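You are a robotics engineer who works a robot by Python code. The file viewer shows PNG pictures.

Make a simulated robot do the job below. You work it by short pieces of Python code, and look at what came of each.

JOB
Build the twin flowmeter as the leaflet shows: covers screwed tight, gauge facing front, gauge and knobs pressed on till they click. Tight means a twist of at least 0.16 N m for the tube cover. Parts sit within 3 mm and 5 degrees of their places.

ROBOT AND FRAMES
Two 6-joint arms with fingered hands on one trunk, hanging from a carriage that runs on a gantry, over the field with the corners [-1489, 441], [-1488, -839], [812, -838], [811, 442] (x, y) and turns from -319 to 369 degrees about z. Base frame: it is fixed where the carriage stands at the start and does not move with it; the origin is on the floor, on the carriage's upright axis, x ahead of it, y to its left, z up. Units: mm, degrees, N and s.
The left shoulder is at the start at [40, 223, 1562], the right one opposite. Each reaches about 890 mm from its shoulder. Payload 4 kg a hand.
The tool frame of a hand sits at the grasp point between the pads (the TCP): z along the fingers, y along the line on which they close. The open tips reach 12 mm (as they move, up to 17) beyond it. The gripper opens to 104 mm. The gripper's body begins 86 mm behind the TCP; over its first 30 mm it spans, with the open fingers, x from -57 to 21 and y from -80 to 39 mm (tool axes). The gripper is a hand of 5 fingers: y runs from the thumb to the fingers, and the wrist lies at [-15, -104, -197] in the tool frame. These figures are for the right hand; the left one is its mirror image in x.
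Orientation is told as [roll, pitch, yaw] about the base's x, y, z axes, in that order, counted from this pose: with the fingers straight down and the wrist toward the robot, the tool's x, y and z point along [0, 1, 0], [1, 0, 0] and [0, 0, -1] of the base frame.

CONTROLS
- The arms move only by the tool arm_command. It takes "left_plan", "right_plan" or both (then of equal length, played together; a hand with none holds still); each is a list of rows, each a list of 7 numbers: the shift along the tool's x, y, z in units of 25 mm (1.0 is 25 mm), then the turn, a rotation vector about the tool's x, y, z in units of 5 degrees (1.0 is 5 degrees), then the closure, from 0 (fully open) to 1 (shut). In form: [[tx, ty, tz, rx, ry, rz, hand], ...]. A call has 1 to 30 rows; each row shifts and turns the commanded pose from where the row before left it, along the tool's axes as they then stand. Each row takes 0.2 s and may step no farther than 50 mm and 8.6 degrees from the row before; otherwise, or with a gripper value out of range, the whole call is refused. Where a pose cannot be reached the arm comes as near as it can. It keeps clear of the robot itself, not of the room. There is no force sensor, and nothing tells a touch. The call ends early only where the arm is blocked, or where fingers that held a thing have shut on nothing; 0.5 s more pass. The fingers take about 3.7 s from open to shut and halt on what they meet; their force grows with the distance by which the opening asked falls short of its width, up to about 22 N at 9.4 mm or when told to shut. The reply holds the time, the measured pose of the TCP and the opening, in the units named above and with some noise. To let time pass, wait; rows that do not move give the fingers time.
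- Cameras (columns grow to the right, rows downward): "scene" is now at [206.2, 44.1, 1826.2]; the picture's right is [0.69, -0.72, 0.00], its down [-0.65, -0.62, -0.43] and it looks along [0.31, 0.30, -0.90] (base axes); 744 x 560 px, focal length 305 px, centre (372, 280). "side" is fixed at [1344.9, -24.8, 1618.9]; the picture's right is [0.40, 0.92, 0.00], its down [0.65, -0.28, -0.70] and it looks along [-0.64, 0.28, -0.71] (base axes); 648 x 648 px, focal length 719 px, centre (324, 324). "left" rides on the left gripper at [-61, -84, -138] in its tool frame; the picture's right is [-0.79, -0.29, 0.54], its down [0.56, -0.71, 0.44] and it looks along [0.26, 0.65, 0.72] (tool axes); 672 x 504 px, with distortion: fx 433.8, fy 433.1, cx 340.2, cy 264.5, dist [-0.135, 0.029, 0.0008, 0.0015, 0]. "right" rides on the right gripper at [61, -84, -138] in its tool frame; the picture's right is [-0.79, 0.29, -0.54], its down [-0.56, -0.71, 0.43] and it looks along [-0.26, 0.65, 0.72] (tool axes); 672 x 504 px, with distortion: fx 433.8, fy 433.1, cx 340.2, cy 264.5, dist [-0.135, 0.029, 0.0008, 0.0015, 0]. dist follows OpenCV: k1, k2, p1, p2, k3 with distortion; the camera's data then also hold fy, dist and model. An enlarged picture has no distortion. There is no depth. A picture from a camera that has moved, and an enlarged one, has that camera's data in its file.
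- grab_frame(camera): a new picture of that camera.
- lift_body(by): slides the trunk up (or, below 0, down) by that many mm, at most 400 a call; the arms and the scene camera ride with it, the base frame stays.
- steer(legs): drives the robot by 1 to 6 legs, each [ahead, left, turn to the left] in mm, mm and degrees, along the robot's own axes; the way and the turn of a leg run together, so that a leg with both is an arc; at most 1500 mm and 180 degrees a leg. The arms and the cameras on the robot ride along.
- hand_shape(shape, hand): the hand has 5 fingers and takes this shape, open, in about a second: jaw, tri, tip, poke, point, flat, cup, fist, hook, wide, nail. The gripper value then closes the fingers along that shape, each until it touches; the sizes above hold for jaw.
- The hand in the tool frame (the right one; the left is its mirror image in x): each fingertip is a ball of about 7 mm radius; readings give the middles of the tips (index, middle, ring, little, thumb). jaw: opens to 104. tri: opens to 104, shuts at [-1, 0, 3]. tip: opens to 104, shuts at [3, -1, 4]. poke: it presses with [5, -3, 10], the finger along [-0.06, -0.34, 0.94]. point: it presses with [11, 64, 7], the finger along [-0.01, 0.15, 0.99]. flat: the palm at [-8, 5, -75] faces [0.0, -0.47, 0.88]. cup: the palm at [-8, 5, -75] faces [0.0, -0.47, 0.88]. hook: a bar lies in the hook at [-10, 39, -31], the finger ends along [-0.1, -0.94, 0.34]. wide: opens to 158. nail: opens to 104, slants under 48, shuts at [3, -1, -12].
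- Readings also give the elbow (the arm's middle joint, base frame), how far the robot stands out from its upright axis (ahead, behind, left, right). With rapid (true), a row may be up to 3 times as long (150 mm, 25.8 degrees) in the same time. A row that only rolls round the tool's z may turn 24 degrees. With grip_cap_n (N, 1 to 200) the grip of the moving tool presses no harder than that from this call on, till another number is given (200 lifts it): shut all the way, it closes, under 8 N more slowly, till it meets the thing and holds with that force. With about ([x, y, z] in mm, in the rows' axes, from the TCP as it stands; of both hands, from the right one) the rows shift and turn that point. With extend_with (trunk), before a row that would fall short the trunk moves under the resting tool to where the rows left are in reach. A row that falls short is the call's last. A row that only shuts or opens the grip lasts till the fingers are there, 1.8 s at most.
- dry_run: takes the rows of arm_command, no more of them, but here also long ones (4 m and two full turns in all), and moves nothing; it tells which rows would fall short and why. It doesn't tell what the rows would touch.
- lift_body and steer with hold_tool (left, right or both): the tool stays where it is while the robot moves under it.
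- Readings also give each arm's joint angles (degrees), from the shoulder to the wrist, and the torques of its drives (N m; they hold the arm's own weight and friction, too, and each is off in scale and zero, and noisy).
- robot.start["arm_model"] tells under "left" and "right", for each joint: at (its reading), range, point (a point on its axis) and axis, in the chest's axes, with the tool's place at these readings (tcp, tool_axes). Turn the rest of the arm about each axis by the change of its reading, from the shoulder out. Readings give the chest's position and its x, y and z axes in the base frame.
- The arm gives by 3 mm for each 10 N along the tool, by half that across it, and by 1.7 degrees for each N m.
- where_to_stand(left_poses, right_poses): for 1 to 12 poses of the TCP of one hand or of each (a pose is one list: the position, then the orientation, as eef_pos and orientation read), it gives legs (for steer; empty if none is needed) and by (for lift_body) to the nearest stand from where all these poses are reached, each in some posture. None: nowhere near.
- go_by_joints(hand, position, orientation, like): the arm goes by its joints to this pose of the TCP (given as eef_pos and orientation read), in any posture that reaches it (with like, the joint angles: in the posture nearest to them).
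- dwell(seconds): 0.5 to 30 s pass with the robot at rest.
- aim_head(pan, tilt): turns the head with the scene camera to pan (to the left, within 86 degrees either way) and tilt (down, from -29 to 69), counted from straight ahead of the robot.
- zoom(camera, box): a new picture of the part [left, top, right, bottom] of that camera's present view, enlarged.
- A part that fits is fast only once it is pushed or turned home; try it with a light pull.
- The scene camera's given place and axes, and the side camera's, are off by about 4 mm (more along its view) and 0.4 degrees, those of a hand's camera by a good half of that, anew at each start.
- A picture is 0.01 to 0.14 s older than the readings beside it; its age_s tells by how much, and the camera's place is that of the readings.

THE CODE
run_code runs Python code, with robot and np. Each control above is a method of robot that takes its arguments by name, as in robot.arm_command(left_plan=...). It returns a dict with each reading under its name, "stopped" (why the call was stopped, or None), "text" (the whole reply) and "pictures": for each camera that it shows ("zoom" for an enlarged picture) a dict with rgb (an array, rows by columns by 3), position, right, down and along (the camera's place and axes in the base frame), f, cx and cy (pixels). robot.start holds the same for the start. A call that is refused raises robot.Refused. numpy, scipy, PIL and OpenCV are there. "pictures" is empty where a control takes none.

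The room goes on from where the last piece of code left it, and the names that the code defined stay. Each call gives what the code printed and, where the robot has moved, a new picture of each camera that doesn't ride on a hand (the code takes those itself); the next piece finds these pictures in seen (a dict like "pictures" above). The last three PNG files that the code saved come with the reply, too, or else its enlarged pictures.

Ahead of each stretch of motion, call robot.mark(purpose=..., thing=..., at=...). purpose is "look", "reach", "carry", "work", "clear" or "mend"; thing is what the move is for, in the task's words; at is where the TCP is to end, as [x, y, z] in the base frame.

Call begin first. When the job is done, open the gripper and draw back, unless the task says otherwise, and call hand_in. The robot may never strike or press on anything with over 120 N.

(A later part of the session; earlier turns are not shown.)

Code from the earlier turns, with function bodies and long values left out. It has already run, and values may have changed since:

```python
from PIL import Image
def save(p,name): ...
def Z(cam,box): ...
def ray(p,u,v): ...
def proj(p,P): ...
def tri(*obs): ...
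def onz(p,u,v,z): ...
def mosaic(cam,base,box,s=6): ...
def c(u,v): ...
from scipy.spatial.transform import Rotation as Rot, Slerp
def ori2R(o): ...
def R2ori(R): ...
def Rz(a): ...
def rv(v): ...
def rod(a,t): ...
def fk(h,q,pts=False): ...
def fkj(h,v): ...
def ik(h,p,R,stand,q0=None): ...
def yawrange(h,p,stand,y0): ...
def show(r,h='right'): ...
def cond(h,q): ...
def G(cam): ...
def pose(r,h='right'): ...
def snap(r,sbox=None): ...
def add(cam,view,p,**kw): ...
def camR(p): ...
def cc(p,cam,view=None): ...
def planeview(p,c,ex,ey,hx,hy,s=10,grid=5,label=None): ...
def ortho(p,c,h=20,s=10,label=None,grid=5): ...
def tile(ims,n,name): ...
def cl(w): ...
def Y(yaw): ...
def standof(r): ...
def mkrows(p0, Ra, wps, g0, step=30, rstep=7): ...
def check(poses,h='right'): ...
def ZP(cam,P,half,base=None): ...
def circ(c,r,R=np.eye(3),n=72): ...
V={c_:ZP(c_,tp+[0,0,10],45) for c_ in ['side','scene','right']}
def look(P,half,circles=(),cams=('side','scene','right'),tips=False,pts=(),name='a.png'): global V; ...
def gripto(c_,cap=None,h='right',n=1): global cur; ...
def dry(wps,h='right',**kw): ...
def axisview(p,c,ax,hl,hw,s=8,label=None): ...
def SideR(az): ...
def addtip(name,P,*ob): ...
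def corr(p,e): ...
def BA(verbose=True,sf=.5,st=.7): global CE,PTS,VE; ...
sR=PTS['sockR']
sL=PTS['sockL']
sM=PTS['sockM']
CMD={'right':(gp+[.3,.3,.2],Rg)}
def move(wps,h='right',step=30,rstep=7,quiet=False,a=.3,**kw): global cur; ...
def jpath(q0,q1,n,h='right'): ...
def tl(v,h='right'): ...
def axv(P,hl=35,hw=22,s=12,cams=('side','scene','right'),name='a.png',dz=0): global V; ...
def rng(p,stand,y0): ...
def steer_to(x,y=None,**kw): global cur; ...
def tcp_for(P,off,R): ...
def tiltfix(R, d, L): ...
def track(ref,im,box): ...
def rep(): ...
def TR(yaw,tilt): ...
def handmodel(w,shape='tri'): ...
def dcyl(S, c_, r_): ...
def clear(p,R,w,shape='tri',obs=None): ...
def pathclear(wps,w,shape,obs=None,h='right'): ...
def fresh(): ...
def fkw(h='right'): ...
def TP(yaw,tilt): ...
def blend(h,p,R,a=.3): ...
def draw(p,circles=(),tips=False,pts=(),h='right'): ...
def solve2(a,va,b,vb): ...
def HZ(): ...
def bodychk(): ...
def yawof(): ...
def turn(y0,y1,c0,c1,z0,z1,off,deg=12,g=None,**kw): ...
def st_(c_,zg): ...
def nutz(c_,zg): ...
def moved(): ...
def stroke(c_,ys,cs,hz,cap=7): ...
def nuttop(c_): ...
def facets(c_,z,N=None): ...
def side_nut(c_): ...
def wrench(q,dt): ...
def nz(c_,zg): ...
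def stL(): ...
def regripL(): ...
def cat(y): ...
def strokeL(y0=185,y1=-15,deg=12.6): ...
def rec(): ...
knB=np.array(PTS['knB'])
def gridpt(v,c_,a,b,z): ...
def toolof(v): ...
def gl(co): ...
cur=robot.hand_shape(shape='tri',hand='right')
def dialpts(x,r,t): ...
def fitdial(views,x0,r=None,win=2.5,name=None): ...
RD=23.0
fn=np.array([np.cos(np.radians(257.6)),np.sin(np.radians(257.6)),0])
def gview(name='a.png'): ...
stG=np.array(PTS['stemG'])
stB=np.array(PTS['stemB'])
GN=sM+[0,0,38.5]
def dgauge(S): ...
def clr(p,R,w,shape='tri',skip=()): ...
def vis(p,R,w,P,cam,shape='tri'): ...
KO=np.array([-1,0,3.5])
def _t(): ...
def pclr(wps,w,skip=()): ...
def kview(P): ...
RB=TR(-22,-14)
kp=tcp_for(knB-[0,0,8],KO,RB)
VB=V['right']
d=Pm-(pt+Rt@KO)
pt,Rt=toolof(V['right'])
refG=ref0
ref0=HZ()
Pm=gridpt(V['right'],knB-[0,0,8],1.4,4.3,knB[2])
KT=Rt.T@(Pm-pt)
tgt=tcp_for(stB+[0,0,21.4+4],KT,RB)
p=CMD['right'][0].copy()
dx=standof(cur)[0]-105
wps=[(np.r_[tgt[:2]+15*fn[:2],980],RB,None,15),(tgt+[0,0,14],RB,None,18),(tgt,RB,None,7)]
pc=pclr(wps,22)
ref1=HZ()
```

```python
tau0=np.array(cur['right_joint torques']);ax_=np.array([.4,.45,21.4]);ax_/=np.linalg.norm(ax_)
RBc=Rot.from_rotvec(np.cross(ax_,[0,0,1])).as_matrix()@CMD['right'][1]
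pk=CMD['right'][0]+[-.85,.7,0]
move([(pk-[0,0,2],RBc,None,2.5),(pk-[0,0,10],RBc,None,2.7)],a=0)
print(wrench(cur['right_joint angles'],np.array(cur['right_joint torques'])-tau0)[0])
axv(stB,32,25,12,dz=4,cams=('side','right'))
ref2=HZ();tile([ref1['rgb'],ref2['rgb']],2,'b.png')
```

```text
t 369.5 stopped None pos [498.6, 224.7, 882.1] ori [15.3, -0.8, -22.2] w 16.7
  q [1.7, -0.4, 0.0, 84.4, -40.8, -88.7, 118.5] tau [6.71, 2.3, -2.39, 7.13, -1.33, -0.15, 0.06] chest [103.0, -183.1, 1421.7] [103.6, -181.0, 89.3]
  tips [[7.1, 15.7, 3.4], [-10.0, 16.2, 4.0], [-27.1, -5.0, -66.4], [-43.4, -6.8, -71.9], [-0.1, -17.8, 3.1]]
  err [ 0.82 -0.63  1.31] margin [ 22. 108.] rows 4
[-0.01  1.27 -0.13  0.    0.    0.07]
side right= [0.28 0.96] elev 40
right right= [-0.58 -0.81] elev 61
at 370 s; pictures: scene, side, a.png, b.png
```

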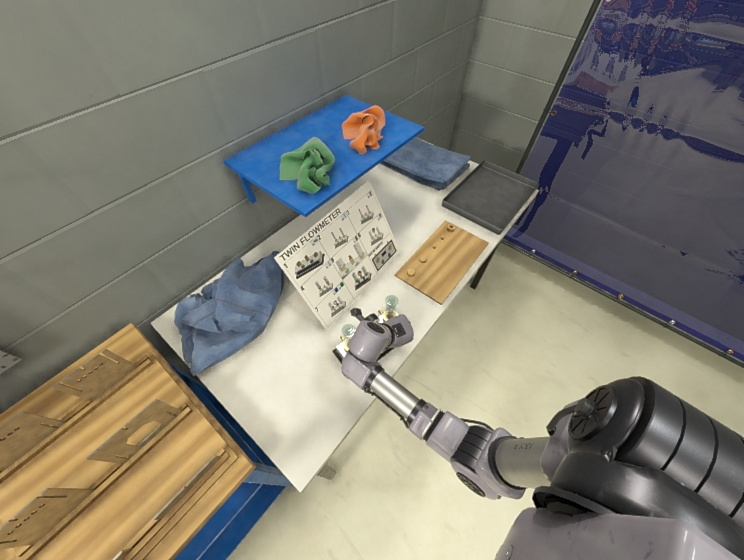

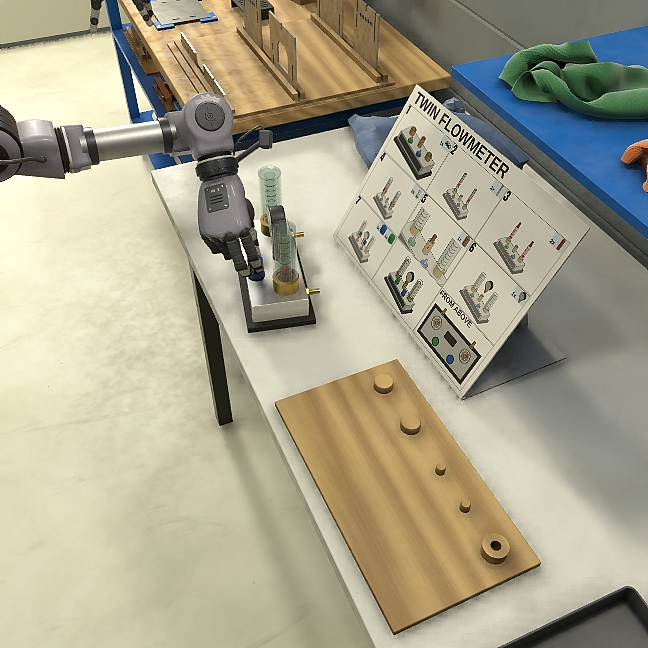

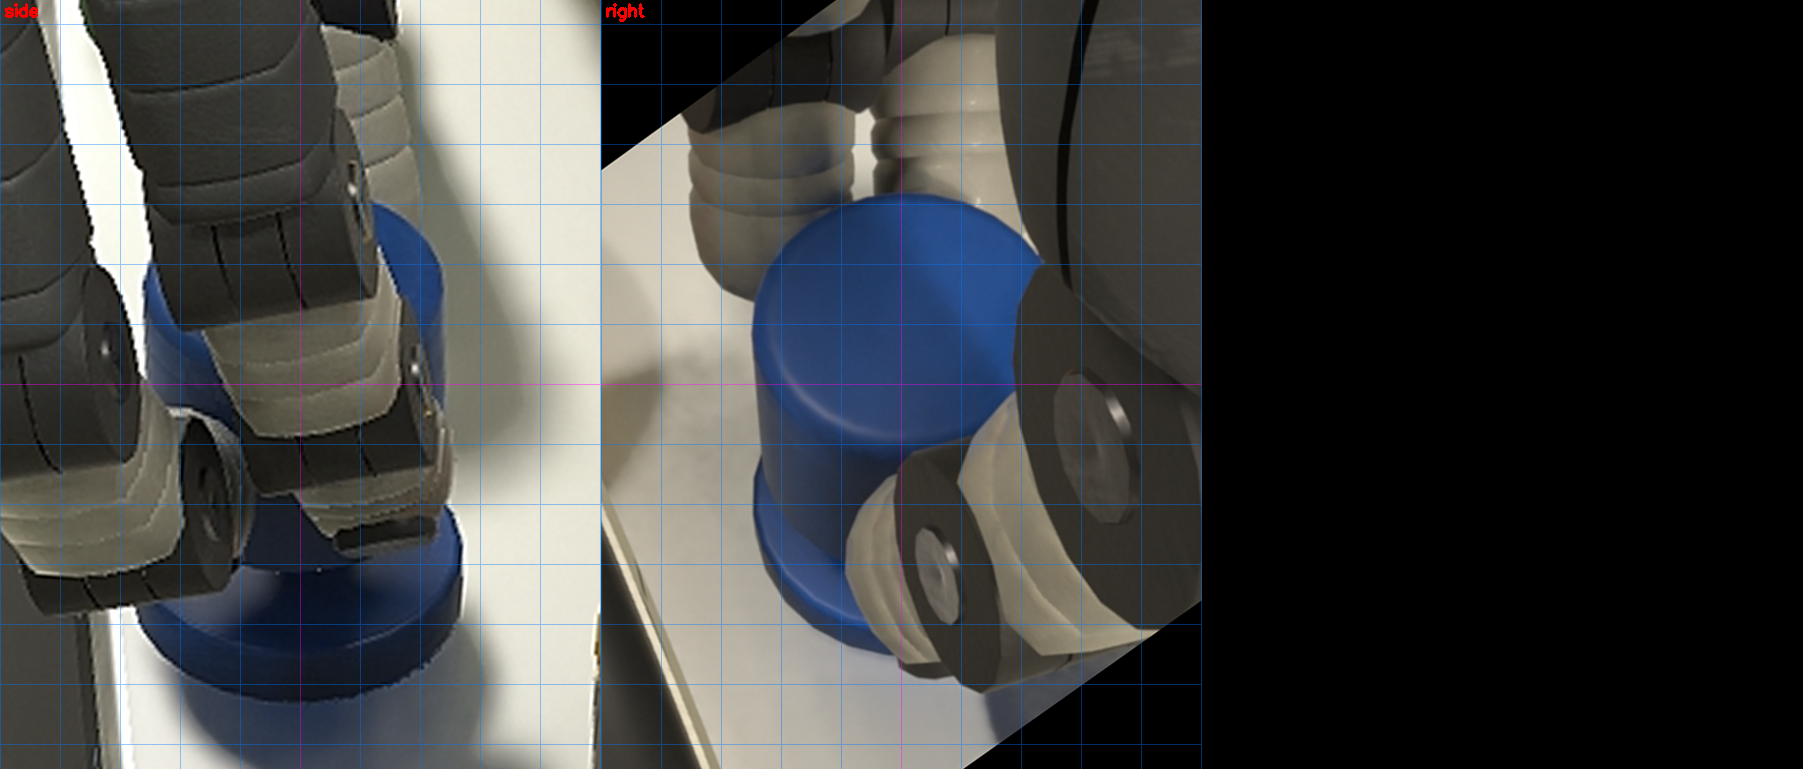

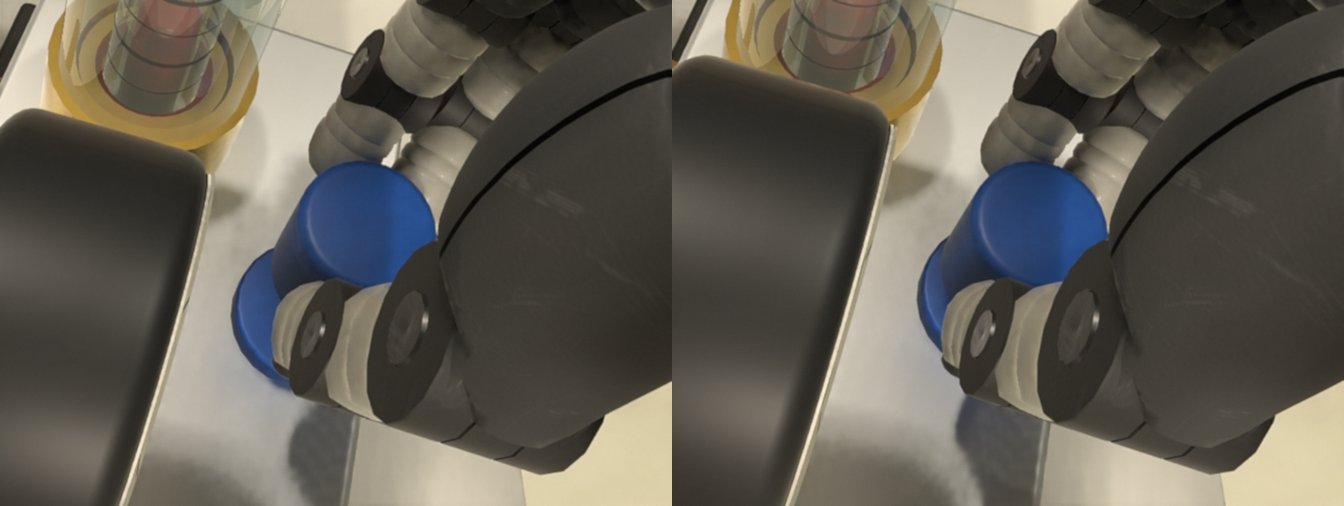

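```python
robot.mark(purpose='work',thing='blue knob',at=(pk-[0,0,18]).tolist())
move([(pk-[0,0,17],RBc,cl(10),2.4),(pk-[0,0,26.5],RBc,cl(10),1.7)],a=0,grip_cap_n=16)
print(wrench(cur['right_joint angles'],np.array(cur['right_joint torques'])-tau0)[0],CMD['right'][0],fresh()[0])
k2=kview(stB);ref3=HZ()
zs_=(fresh()[0][2]+cur['right_eef_pos'][2])/2
if zs_<873.5:
    move([(np.r_[pk[:2],zs_+1],RBc,None,4.2),(np.r_[pk[:2],zs_+3.6],RBc,None,1.4)],a=0)
    print(wrench(cur['right_joint angles'],np.array(cur['right_joint torques'])-tau0)[0],CMD['right'][0],fresh()[0])
k3=kview(stB);tile([k2,k3],2,'a.png')
ref4=HZ();tile([ref3['rgb'],ref4['rgb']],2,'b.png')
```

```text
t 371.6 stopped None pos [500.8, 226.8, 871.6] ori [15.5, -1.0, -22.3] w 15.4
  q [1.8, -0.4, 0.0, 82.2, -41.1, -87.0, 120.1] tau [3.53, 1.47, -2.68, 2.63, 0.41, 0.33, -0.03] chest [103.1, -182.9, 1421.9] [103.6, -181.0, 89.3]
  tips [[6.3, 13.0, 4.1], [-10.5, 15.2, 2.5], [-27.1, -5.0, -66.4], [-43.4, -6.8, -71.9], [-0.1, -17.8, 3.1]]
  err [3.02 1.47 7.31] margin [ 22. 106.] rows 9
[ 0.36  3.07 14.33 -0.01  0.01  0.07] [497.78 225.33 864.29] [498.73 226.11 871.11]
side right= [0.28 0.96] elev 41
right right= [-0.59 -0.81] elev 60
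t 372.8 stopped None pos [498.7, 224.2, 873.5] ori [15.4, -0.8, -22.2] w 14.8
  q [1.8, -0.4, 0.0, 82.9, -40.8, -87.6, 119.5] tau [6.76, 2.18, -2.62, 7.26, -1.71, -0.89, 0.11] chest [102.9, -182.9, 1421.7] [103.6, -181.0, 89.3]
  tips [[7.0, 13.9, 3.8], [-9.6, 14.3, 3.2], [-27.1, -5.0, -66.4], [-43.4, -6.8, -71.9], [-0.1, -17.8, 3.1]]
  err [ 0.92 -1.13 -1.46] margin [ 22. 107.] rows 4
[-2.31  1.49 -4.44 -0.   -0.    0.19] [497.78 225.33 874.96] [498.1  224.71 872.97]
side right= [0.28 0.96] elev 41
right right= [-0.59 -0.81] elev 60
at 373 s; pictures: scene, side, a.png, b.png
```

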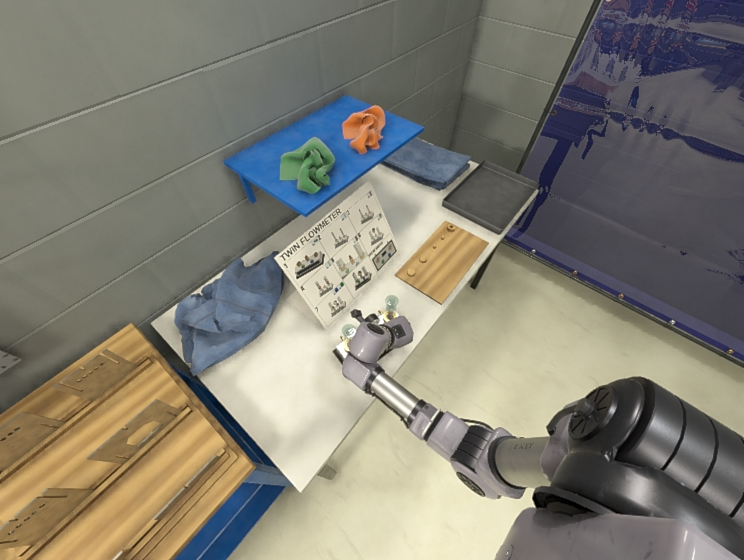

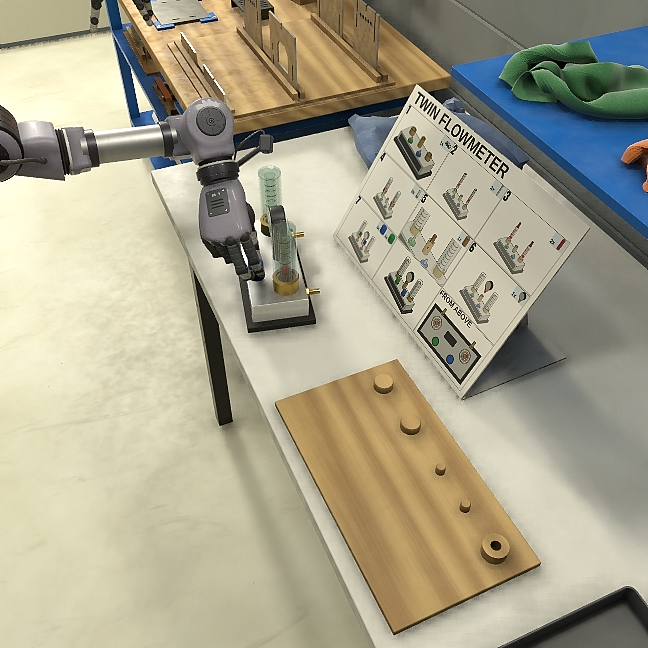

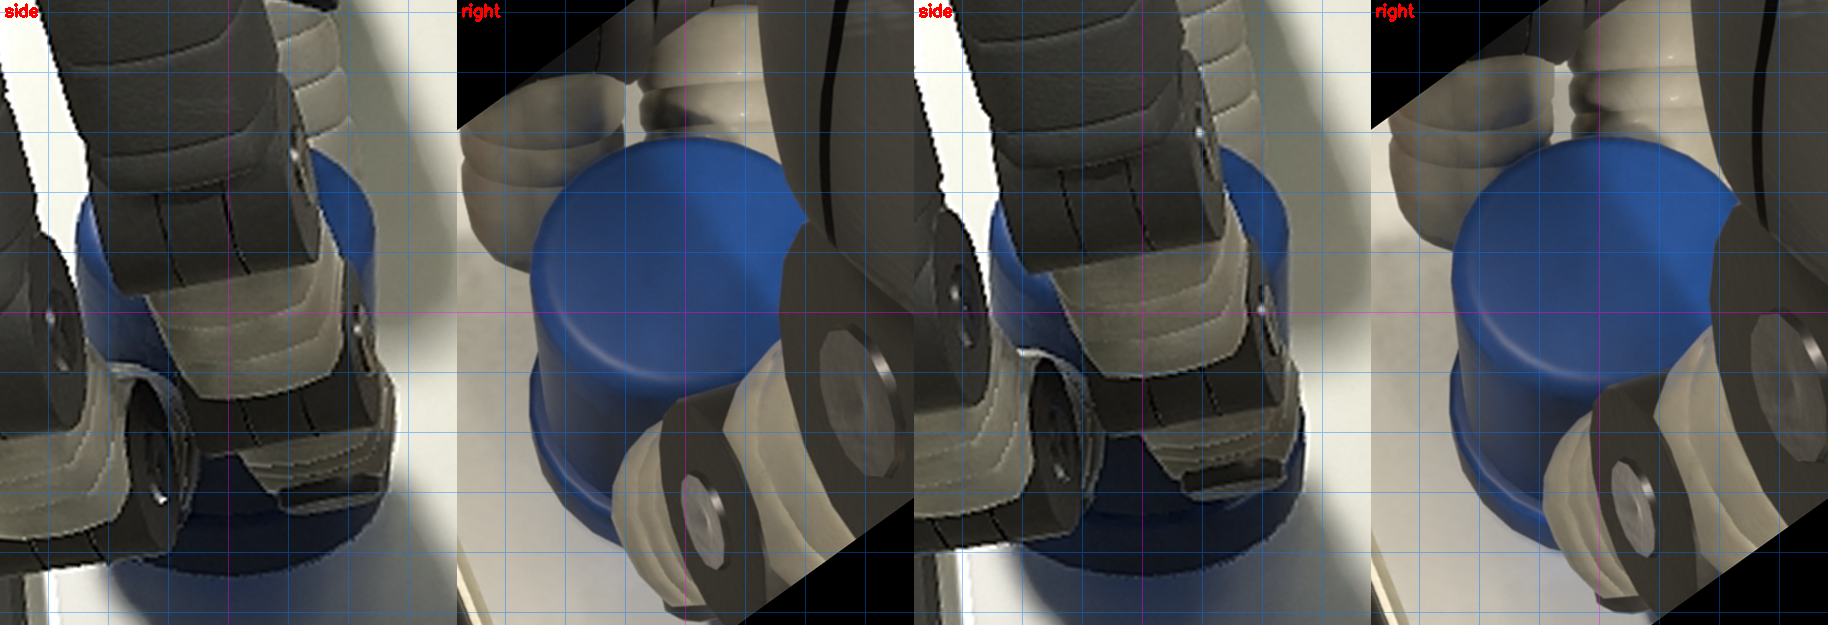

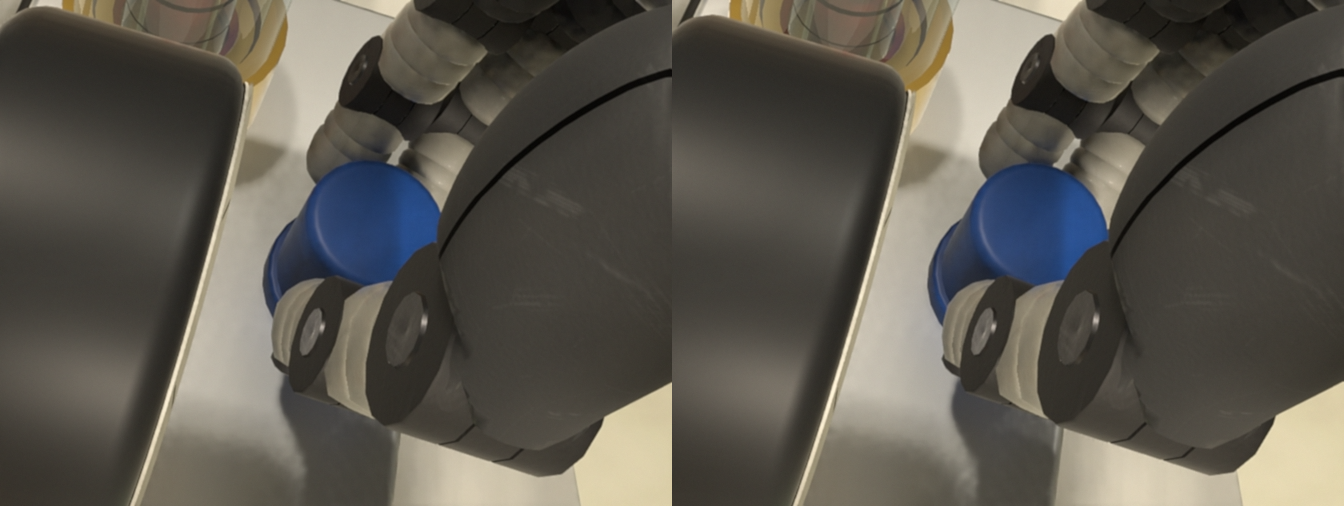

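```python
p=CMD['right'][0].copy()
wps=[(p+[0,0,22],None,None,11),(np.r_[p[:2]+30*fn[:2],945],None,None,20),([495,140,985],TR(0,-12),0.,22),([505,70,1015],TR(40,-5),0.,13)]
pc=pclr(wps[:2],36);print(pc,check(mkrows(*CMD['right'],wps,0)[1]),clr(wps[1][0],RBc,70));assert min(pc.values())>8
robot.mark(purpose='clear',thing='blue knob',at=[505,70,1015])
gripto(cl(36))
move(wps)
look(sM+[0,-10,10],135,name='b.png')
print('nuts',nz(sL,853),nz(sR,851),nutz(sR,852),bodychk(),cur['right_gripper_width'],cur['left_gripper_width'])
axv(stG,22,20,12,cams=('side','scene'),dz=-4);A1=np.array(Image.open('a.png'))[:,:962]
axv(stB,22,20,12,cams=('side','scene'),dz=-4);A2=np.array(Image.open('a.png'))[:,:962];tile([A1,A2],2,'a.png')
xs=fitdial([ZP('scene',GN,60)],[*(GN+13*fn),-12,0],RD,win=2)
tile([robot.start['pictures']['side']['rgb'],G('side')['rgb']],2,'c.png')
```

```text
{'tL': 47, 'tR': 13, 'post': 21, 'body': 23, 'kG': 31, 'gauge': 17} (3.1497961354762367, np.float64(27.888906355223252)) {'tL': 68, 'tR': 43, 'post': 59, 'body': 82, 'kG': 62, 'gauge': 43}
t 374.2 stopped None pos [501.9, 224.8, 874.9] ori [15.5, -0.9, -22.2] w 36.1
  q [1.7, -0.4, 0.0, 83.3, -40.8, -87.8, 119.3] tau [6.4, 0.72, -2.8, 7.13, -1.14, -0.04, 0.08] chest [103.1, -183.1, 1421.7] [103.6, -181.0, 89.3]
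  tips [[7.9, 25.0, 4.6], [-10.4, 25.4, 4.6], [-26.2, -7.5, -56.2], [-42.3, -9.5, -62.8], [0.5, -26.7, 2.5]]
t 377.7 stopped None pos [506.8, 69.2, 1015.7] ori [5.0, -0.2, 39.9] w 99.1
  q [-46.8, 37.9, 0.0, 141.3, -11.4, -77.3, 84.6] tau [-0.86, 6.35, -2.45, 6.82, -1.09, 0.18, 0.07] chest [103.1, -183.1, 1421.7] [103.7, -181.0, 89.3]
  tips [[11.5, 58.5, 2.8], [-10.2, 58.5, 4.2], [-26.2, -7.5, -56.2], [-41.7, -10.2, -61.5], [-0.1, -60.0, 2.0]]
  err [ 1.8 -0.8  0.7] margin [ 3. 28.] rows 15
nuts 850.24 850.64 850.57 {'green': (0.1, 0.2), 'cornerFR': (0.1, 0.0), 'nipR': (-0.1, 0.1)} 99.1 103.2
side right= [0.28 0.96] elev 38
scene right= [ 0.65 -0.76] elev 68
side right= [0.28 0.96] elev 41
scene right= [ 0.51 -0.86] elev 65
dial [464.31 263.   926.54 -12.13  -1.28  23.  ] n [87] med res 0.093 shifts [-0. -0.]
at 378 s; pictures: scene, side, b.png, a.png, c.png
```

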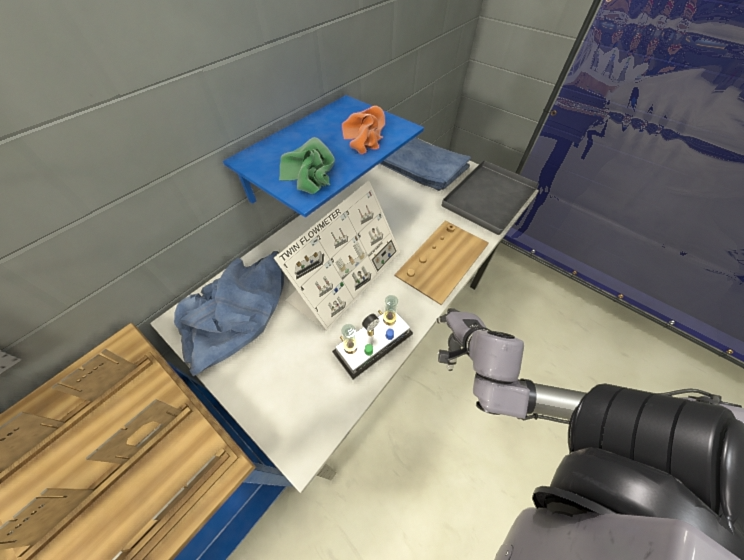

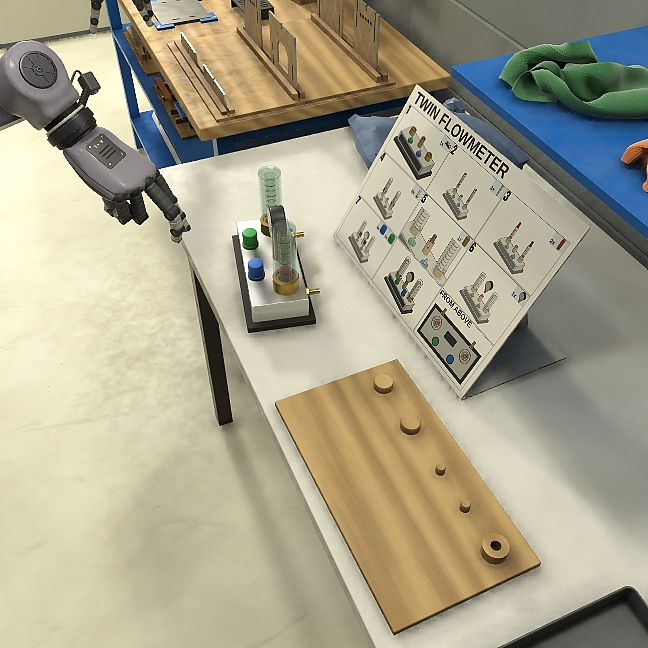

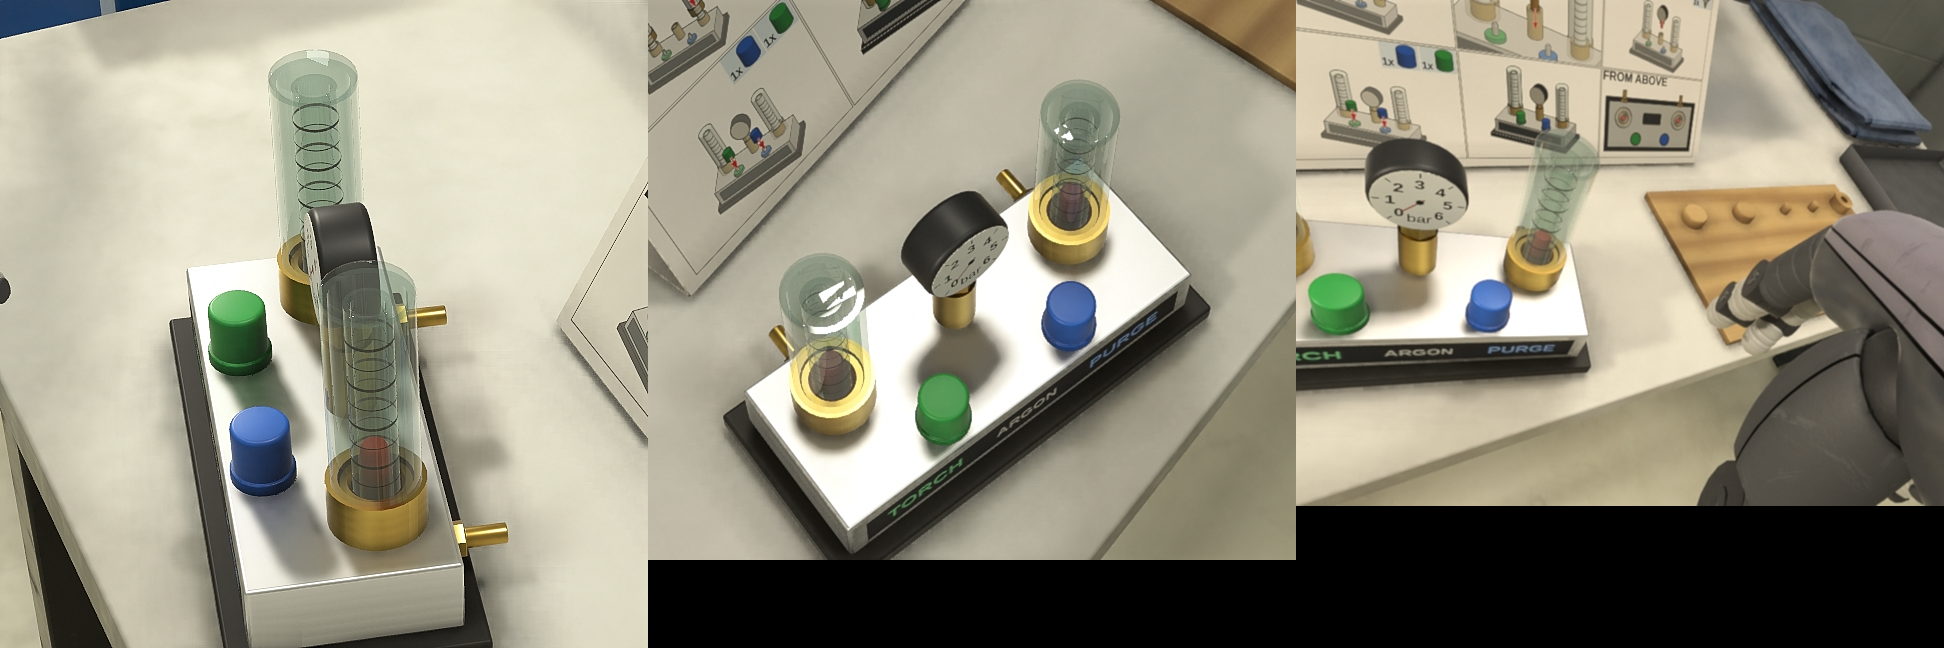

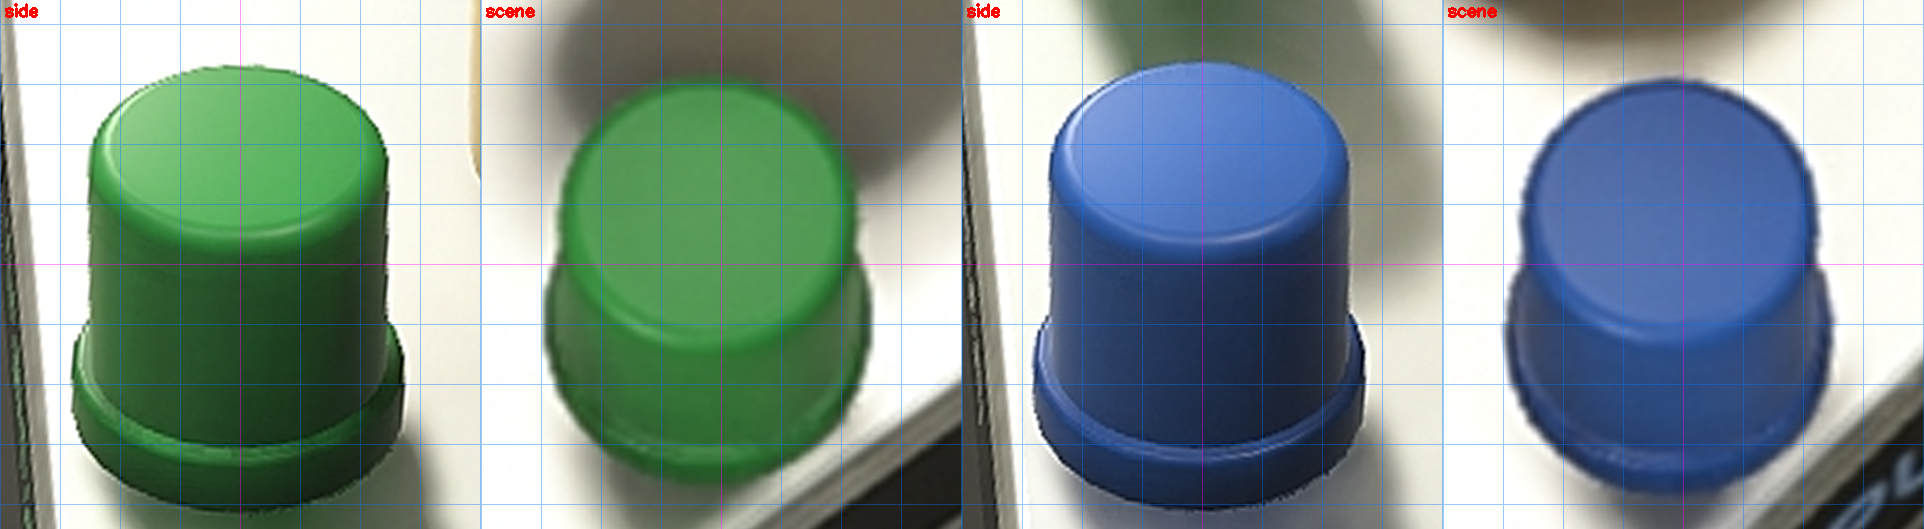

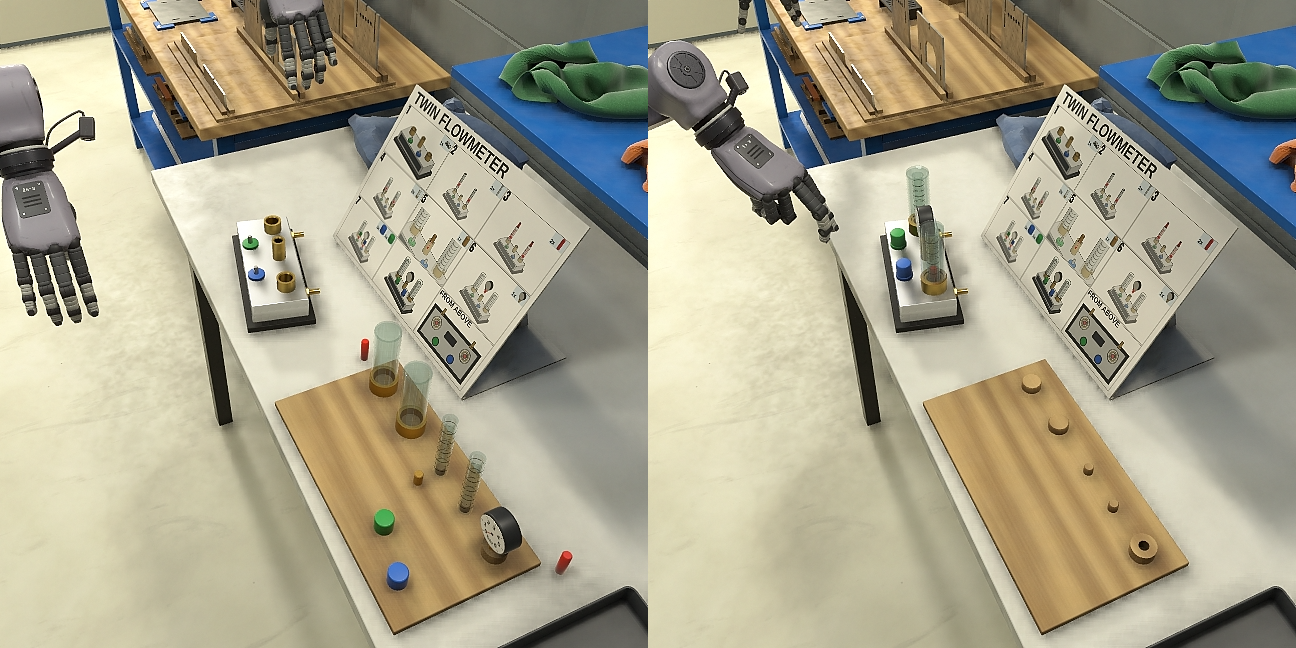

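Request:
hand_in()

```text
Handed in.
```

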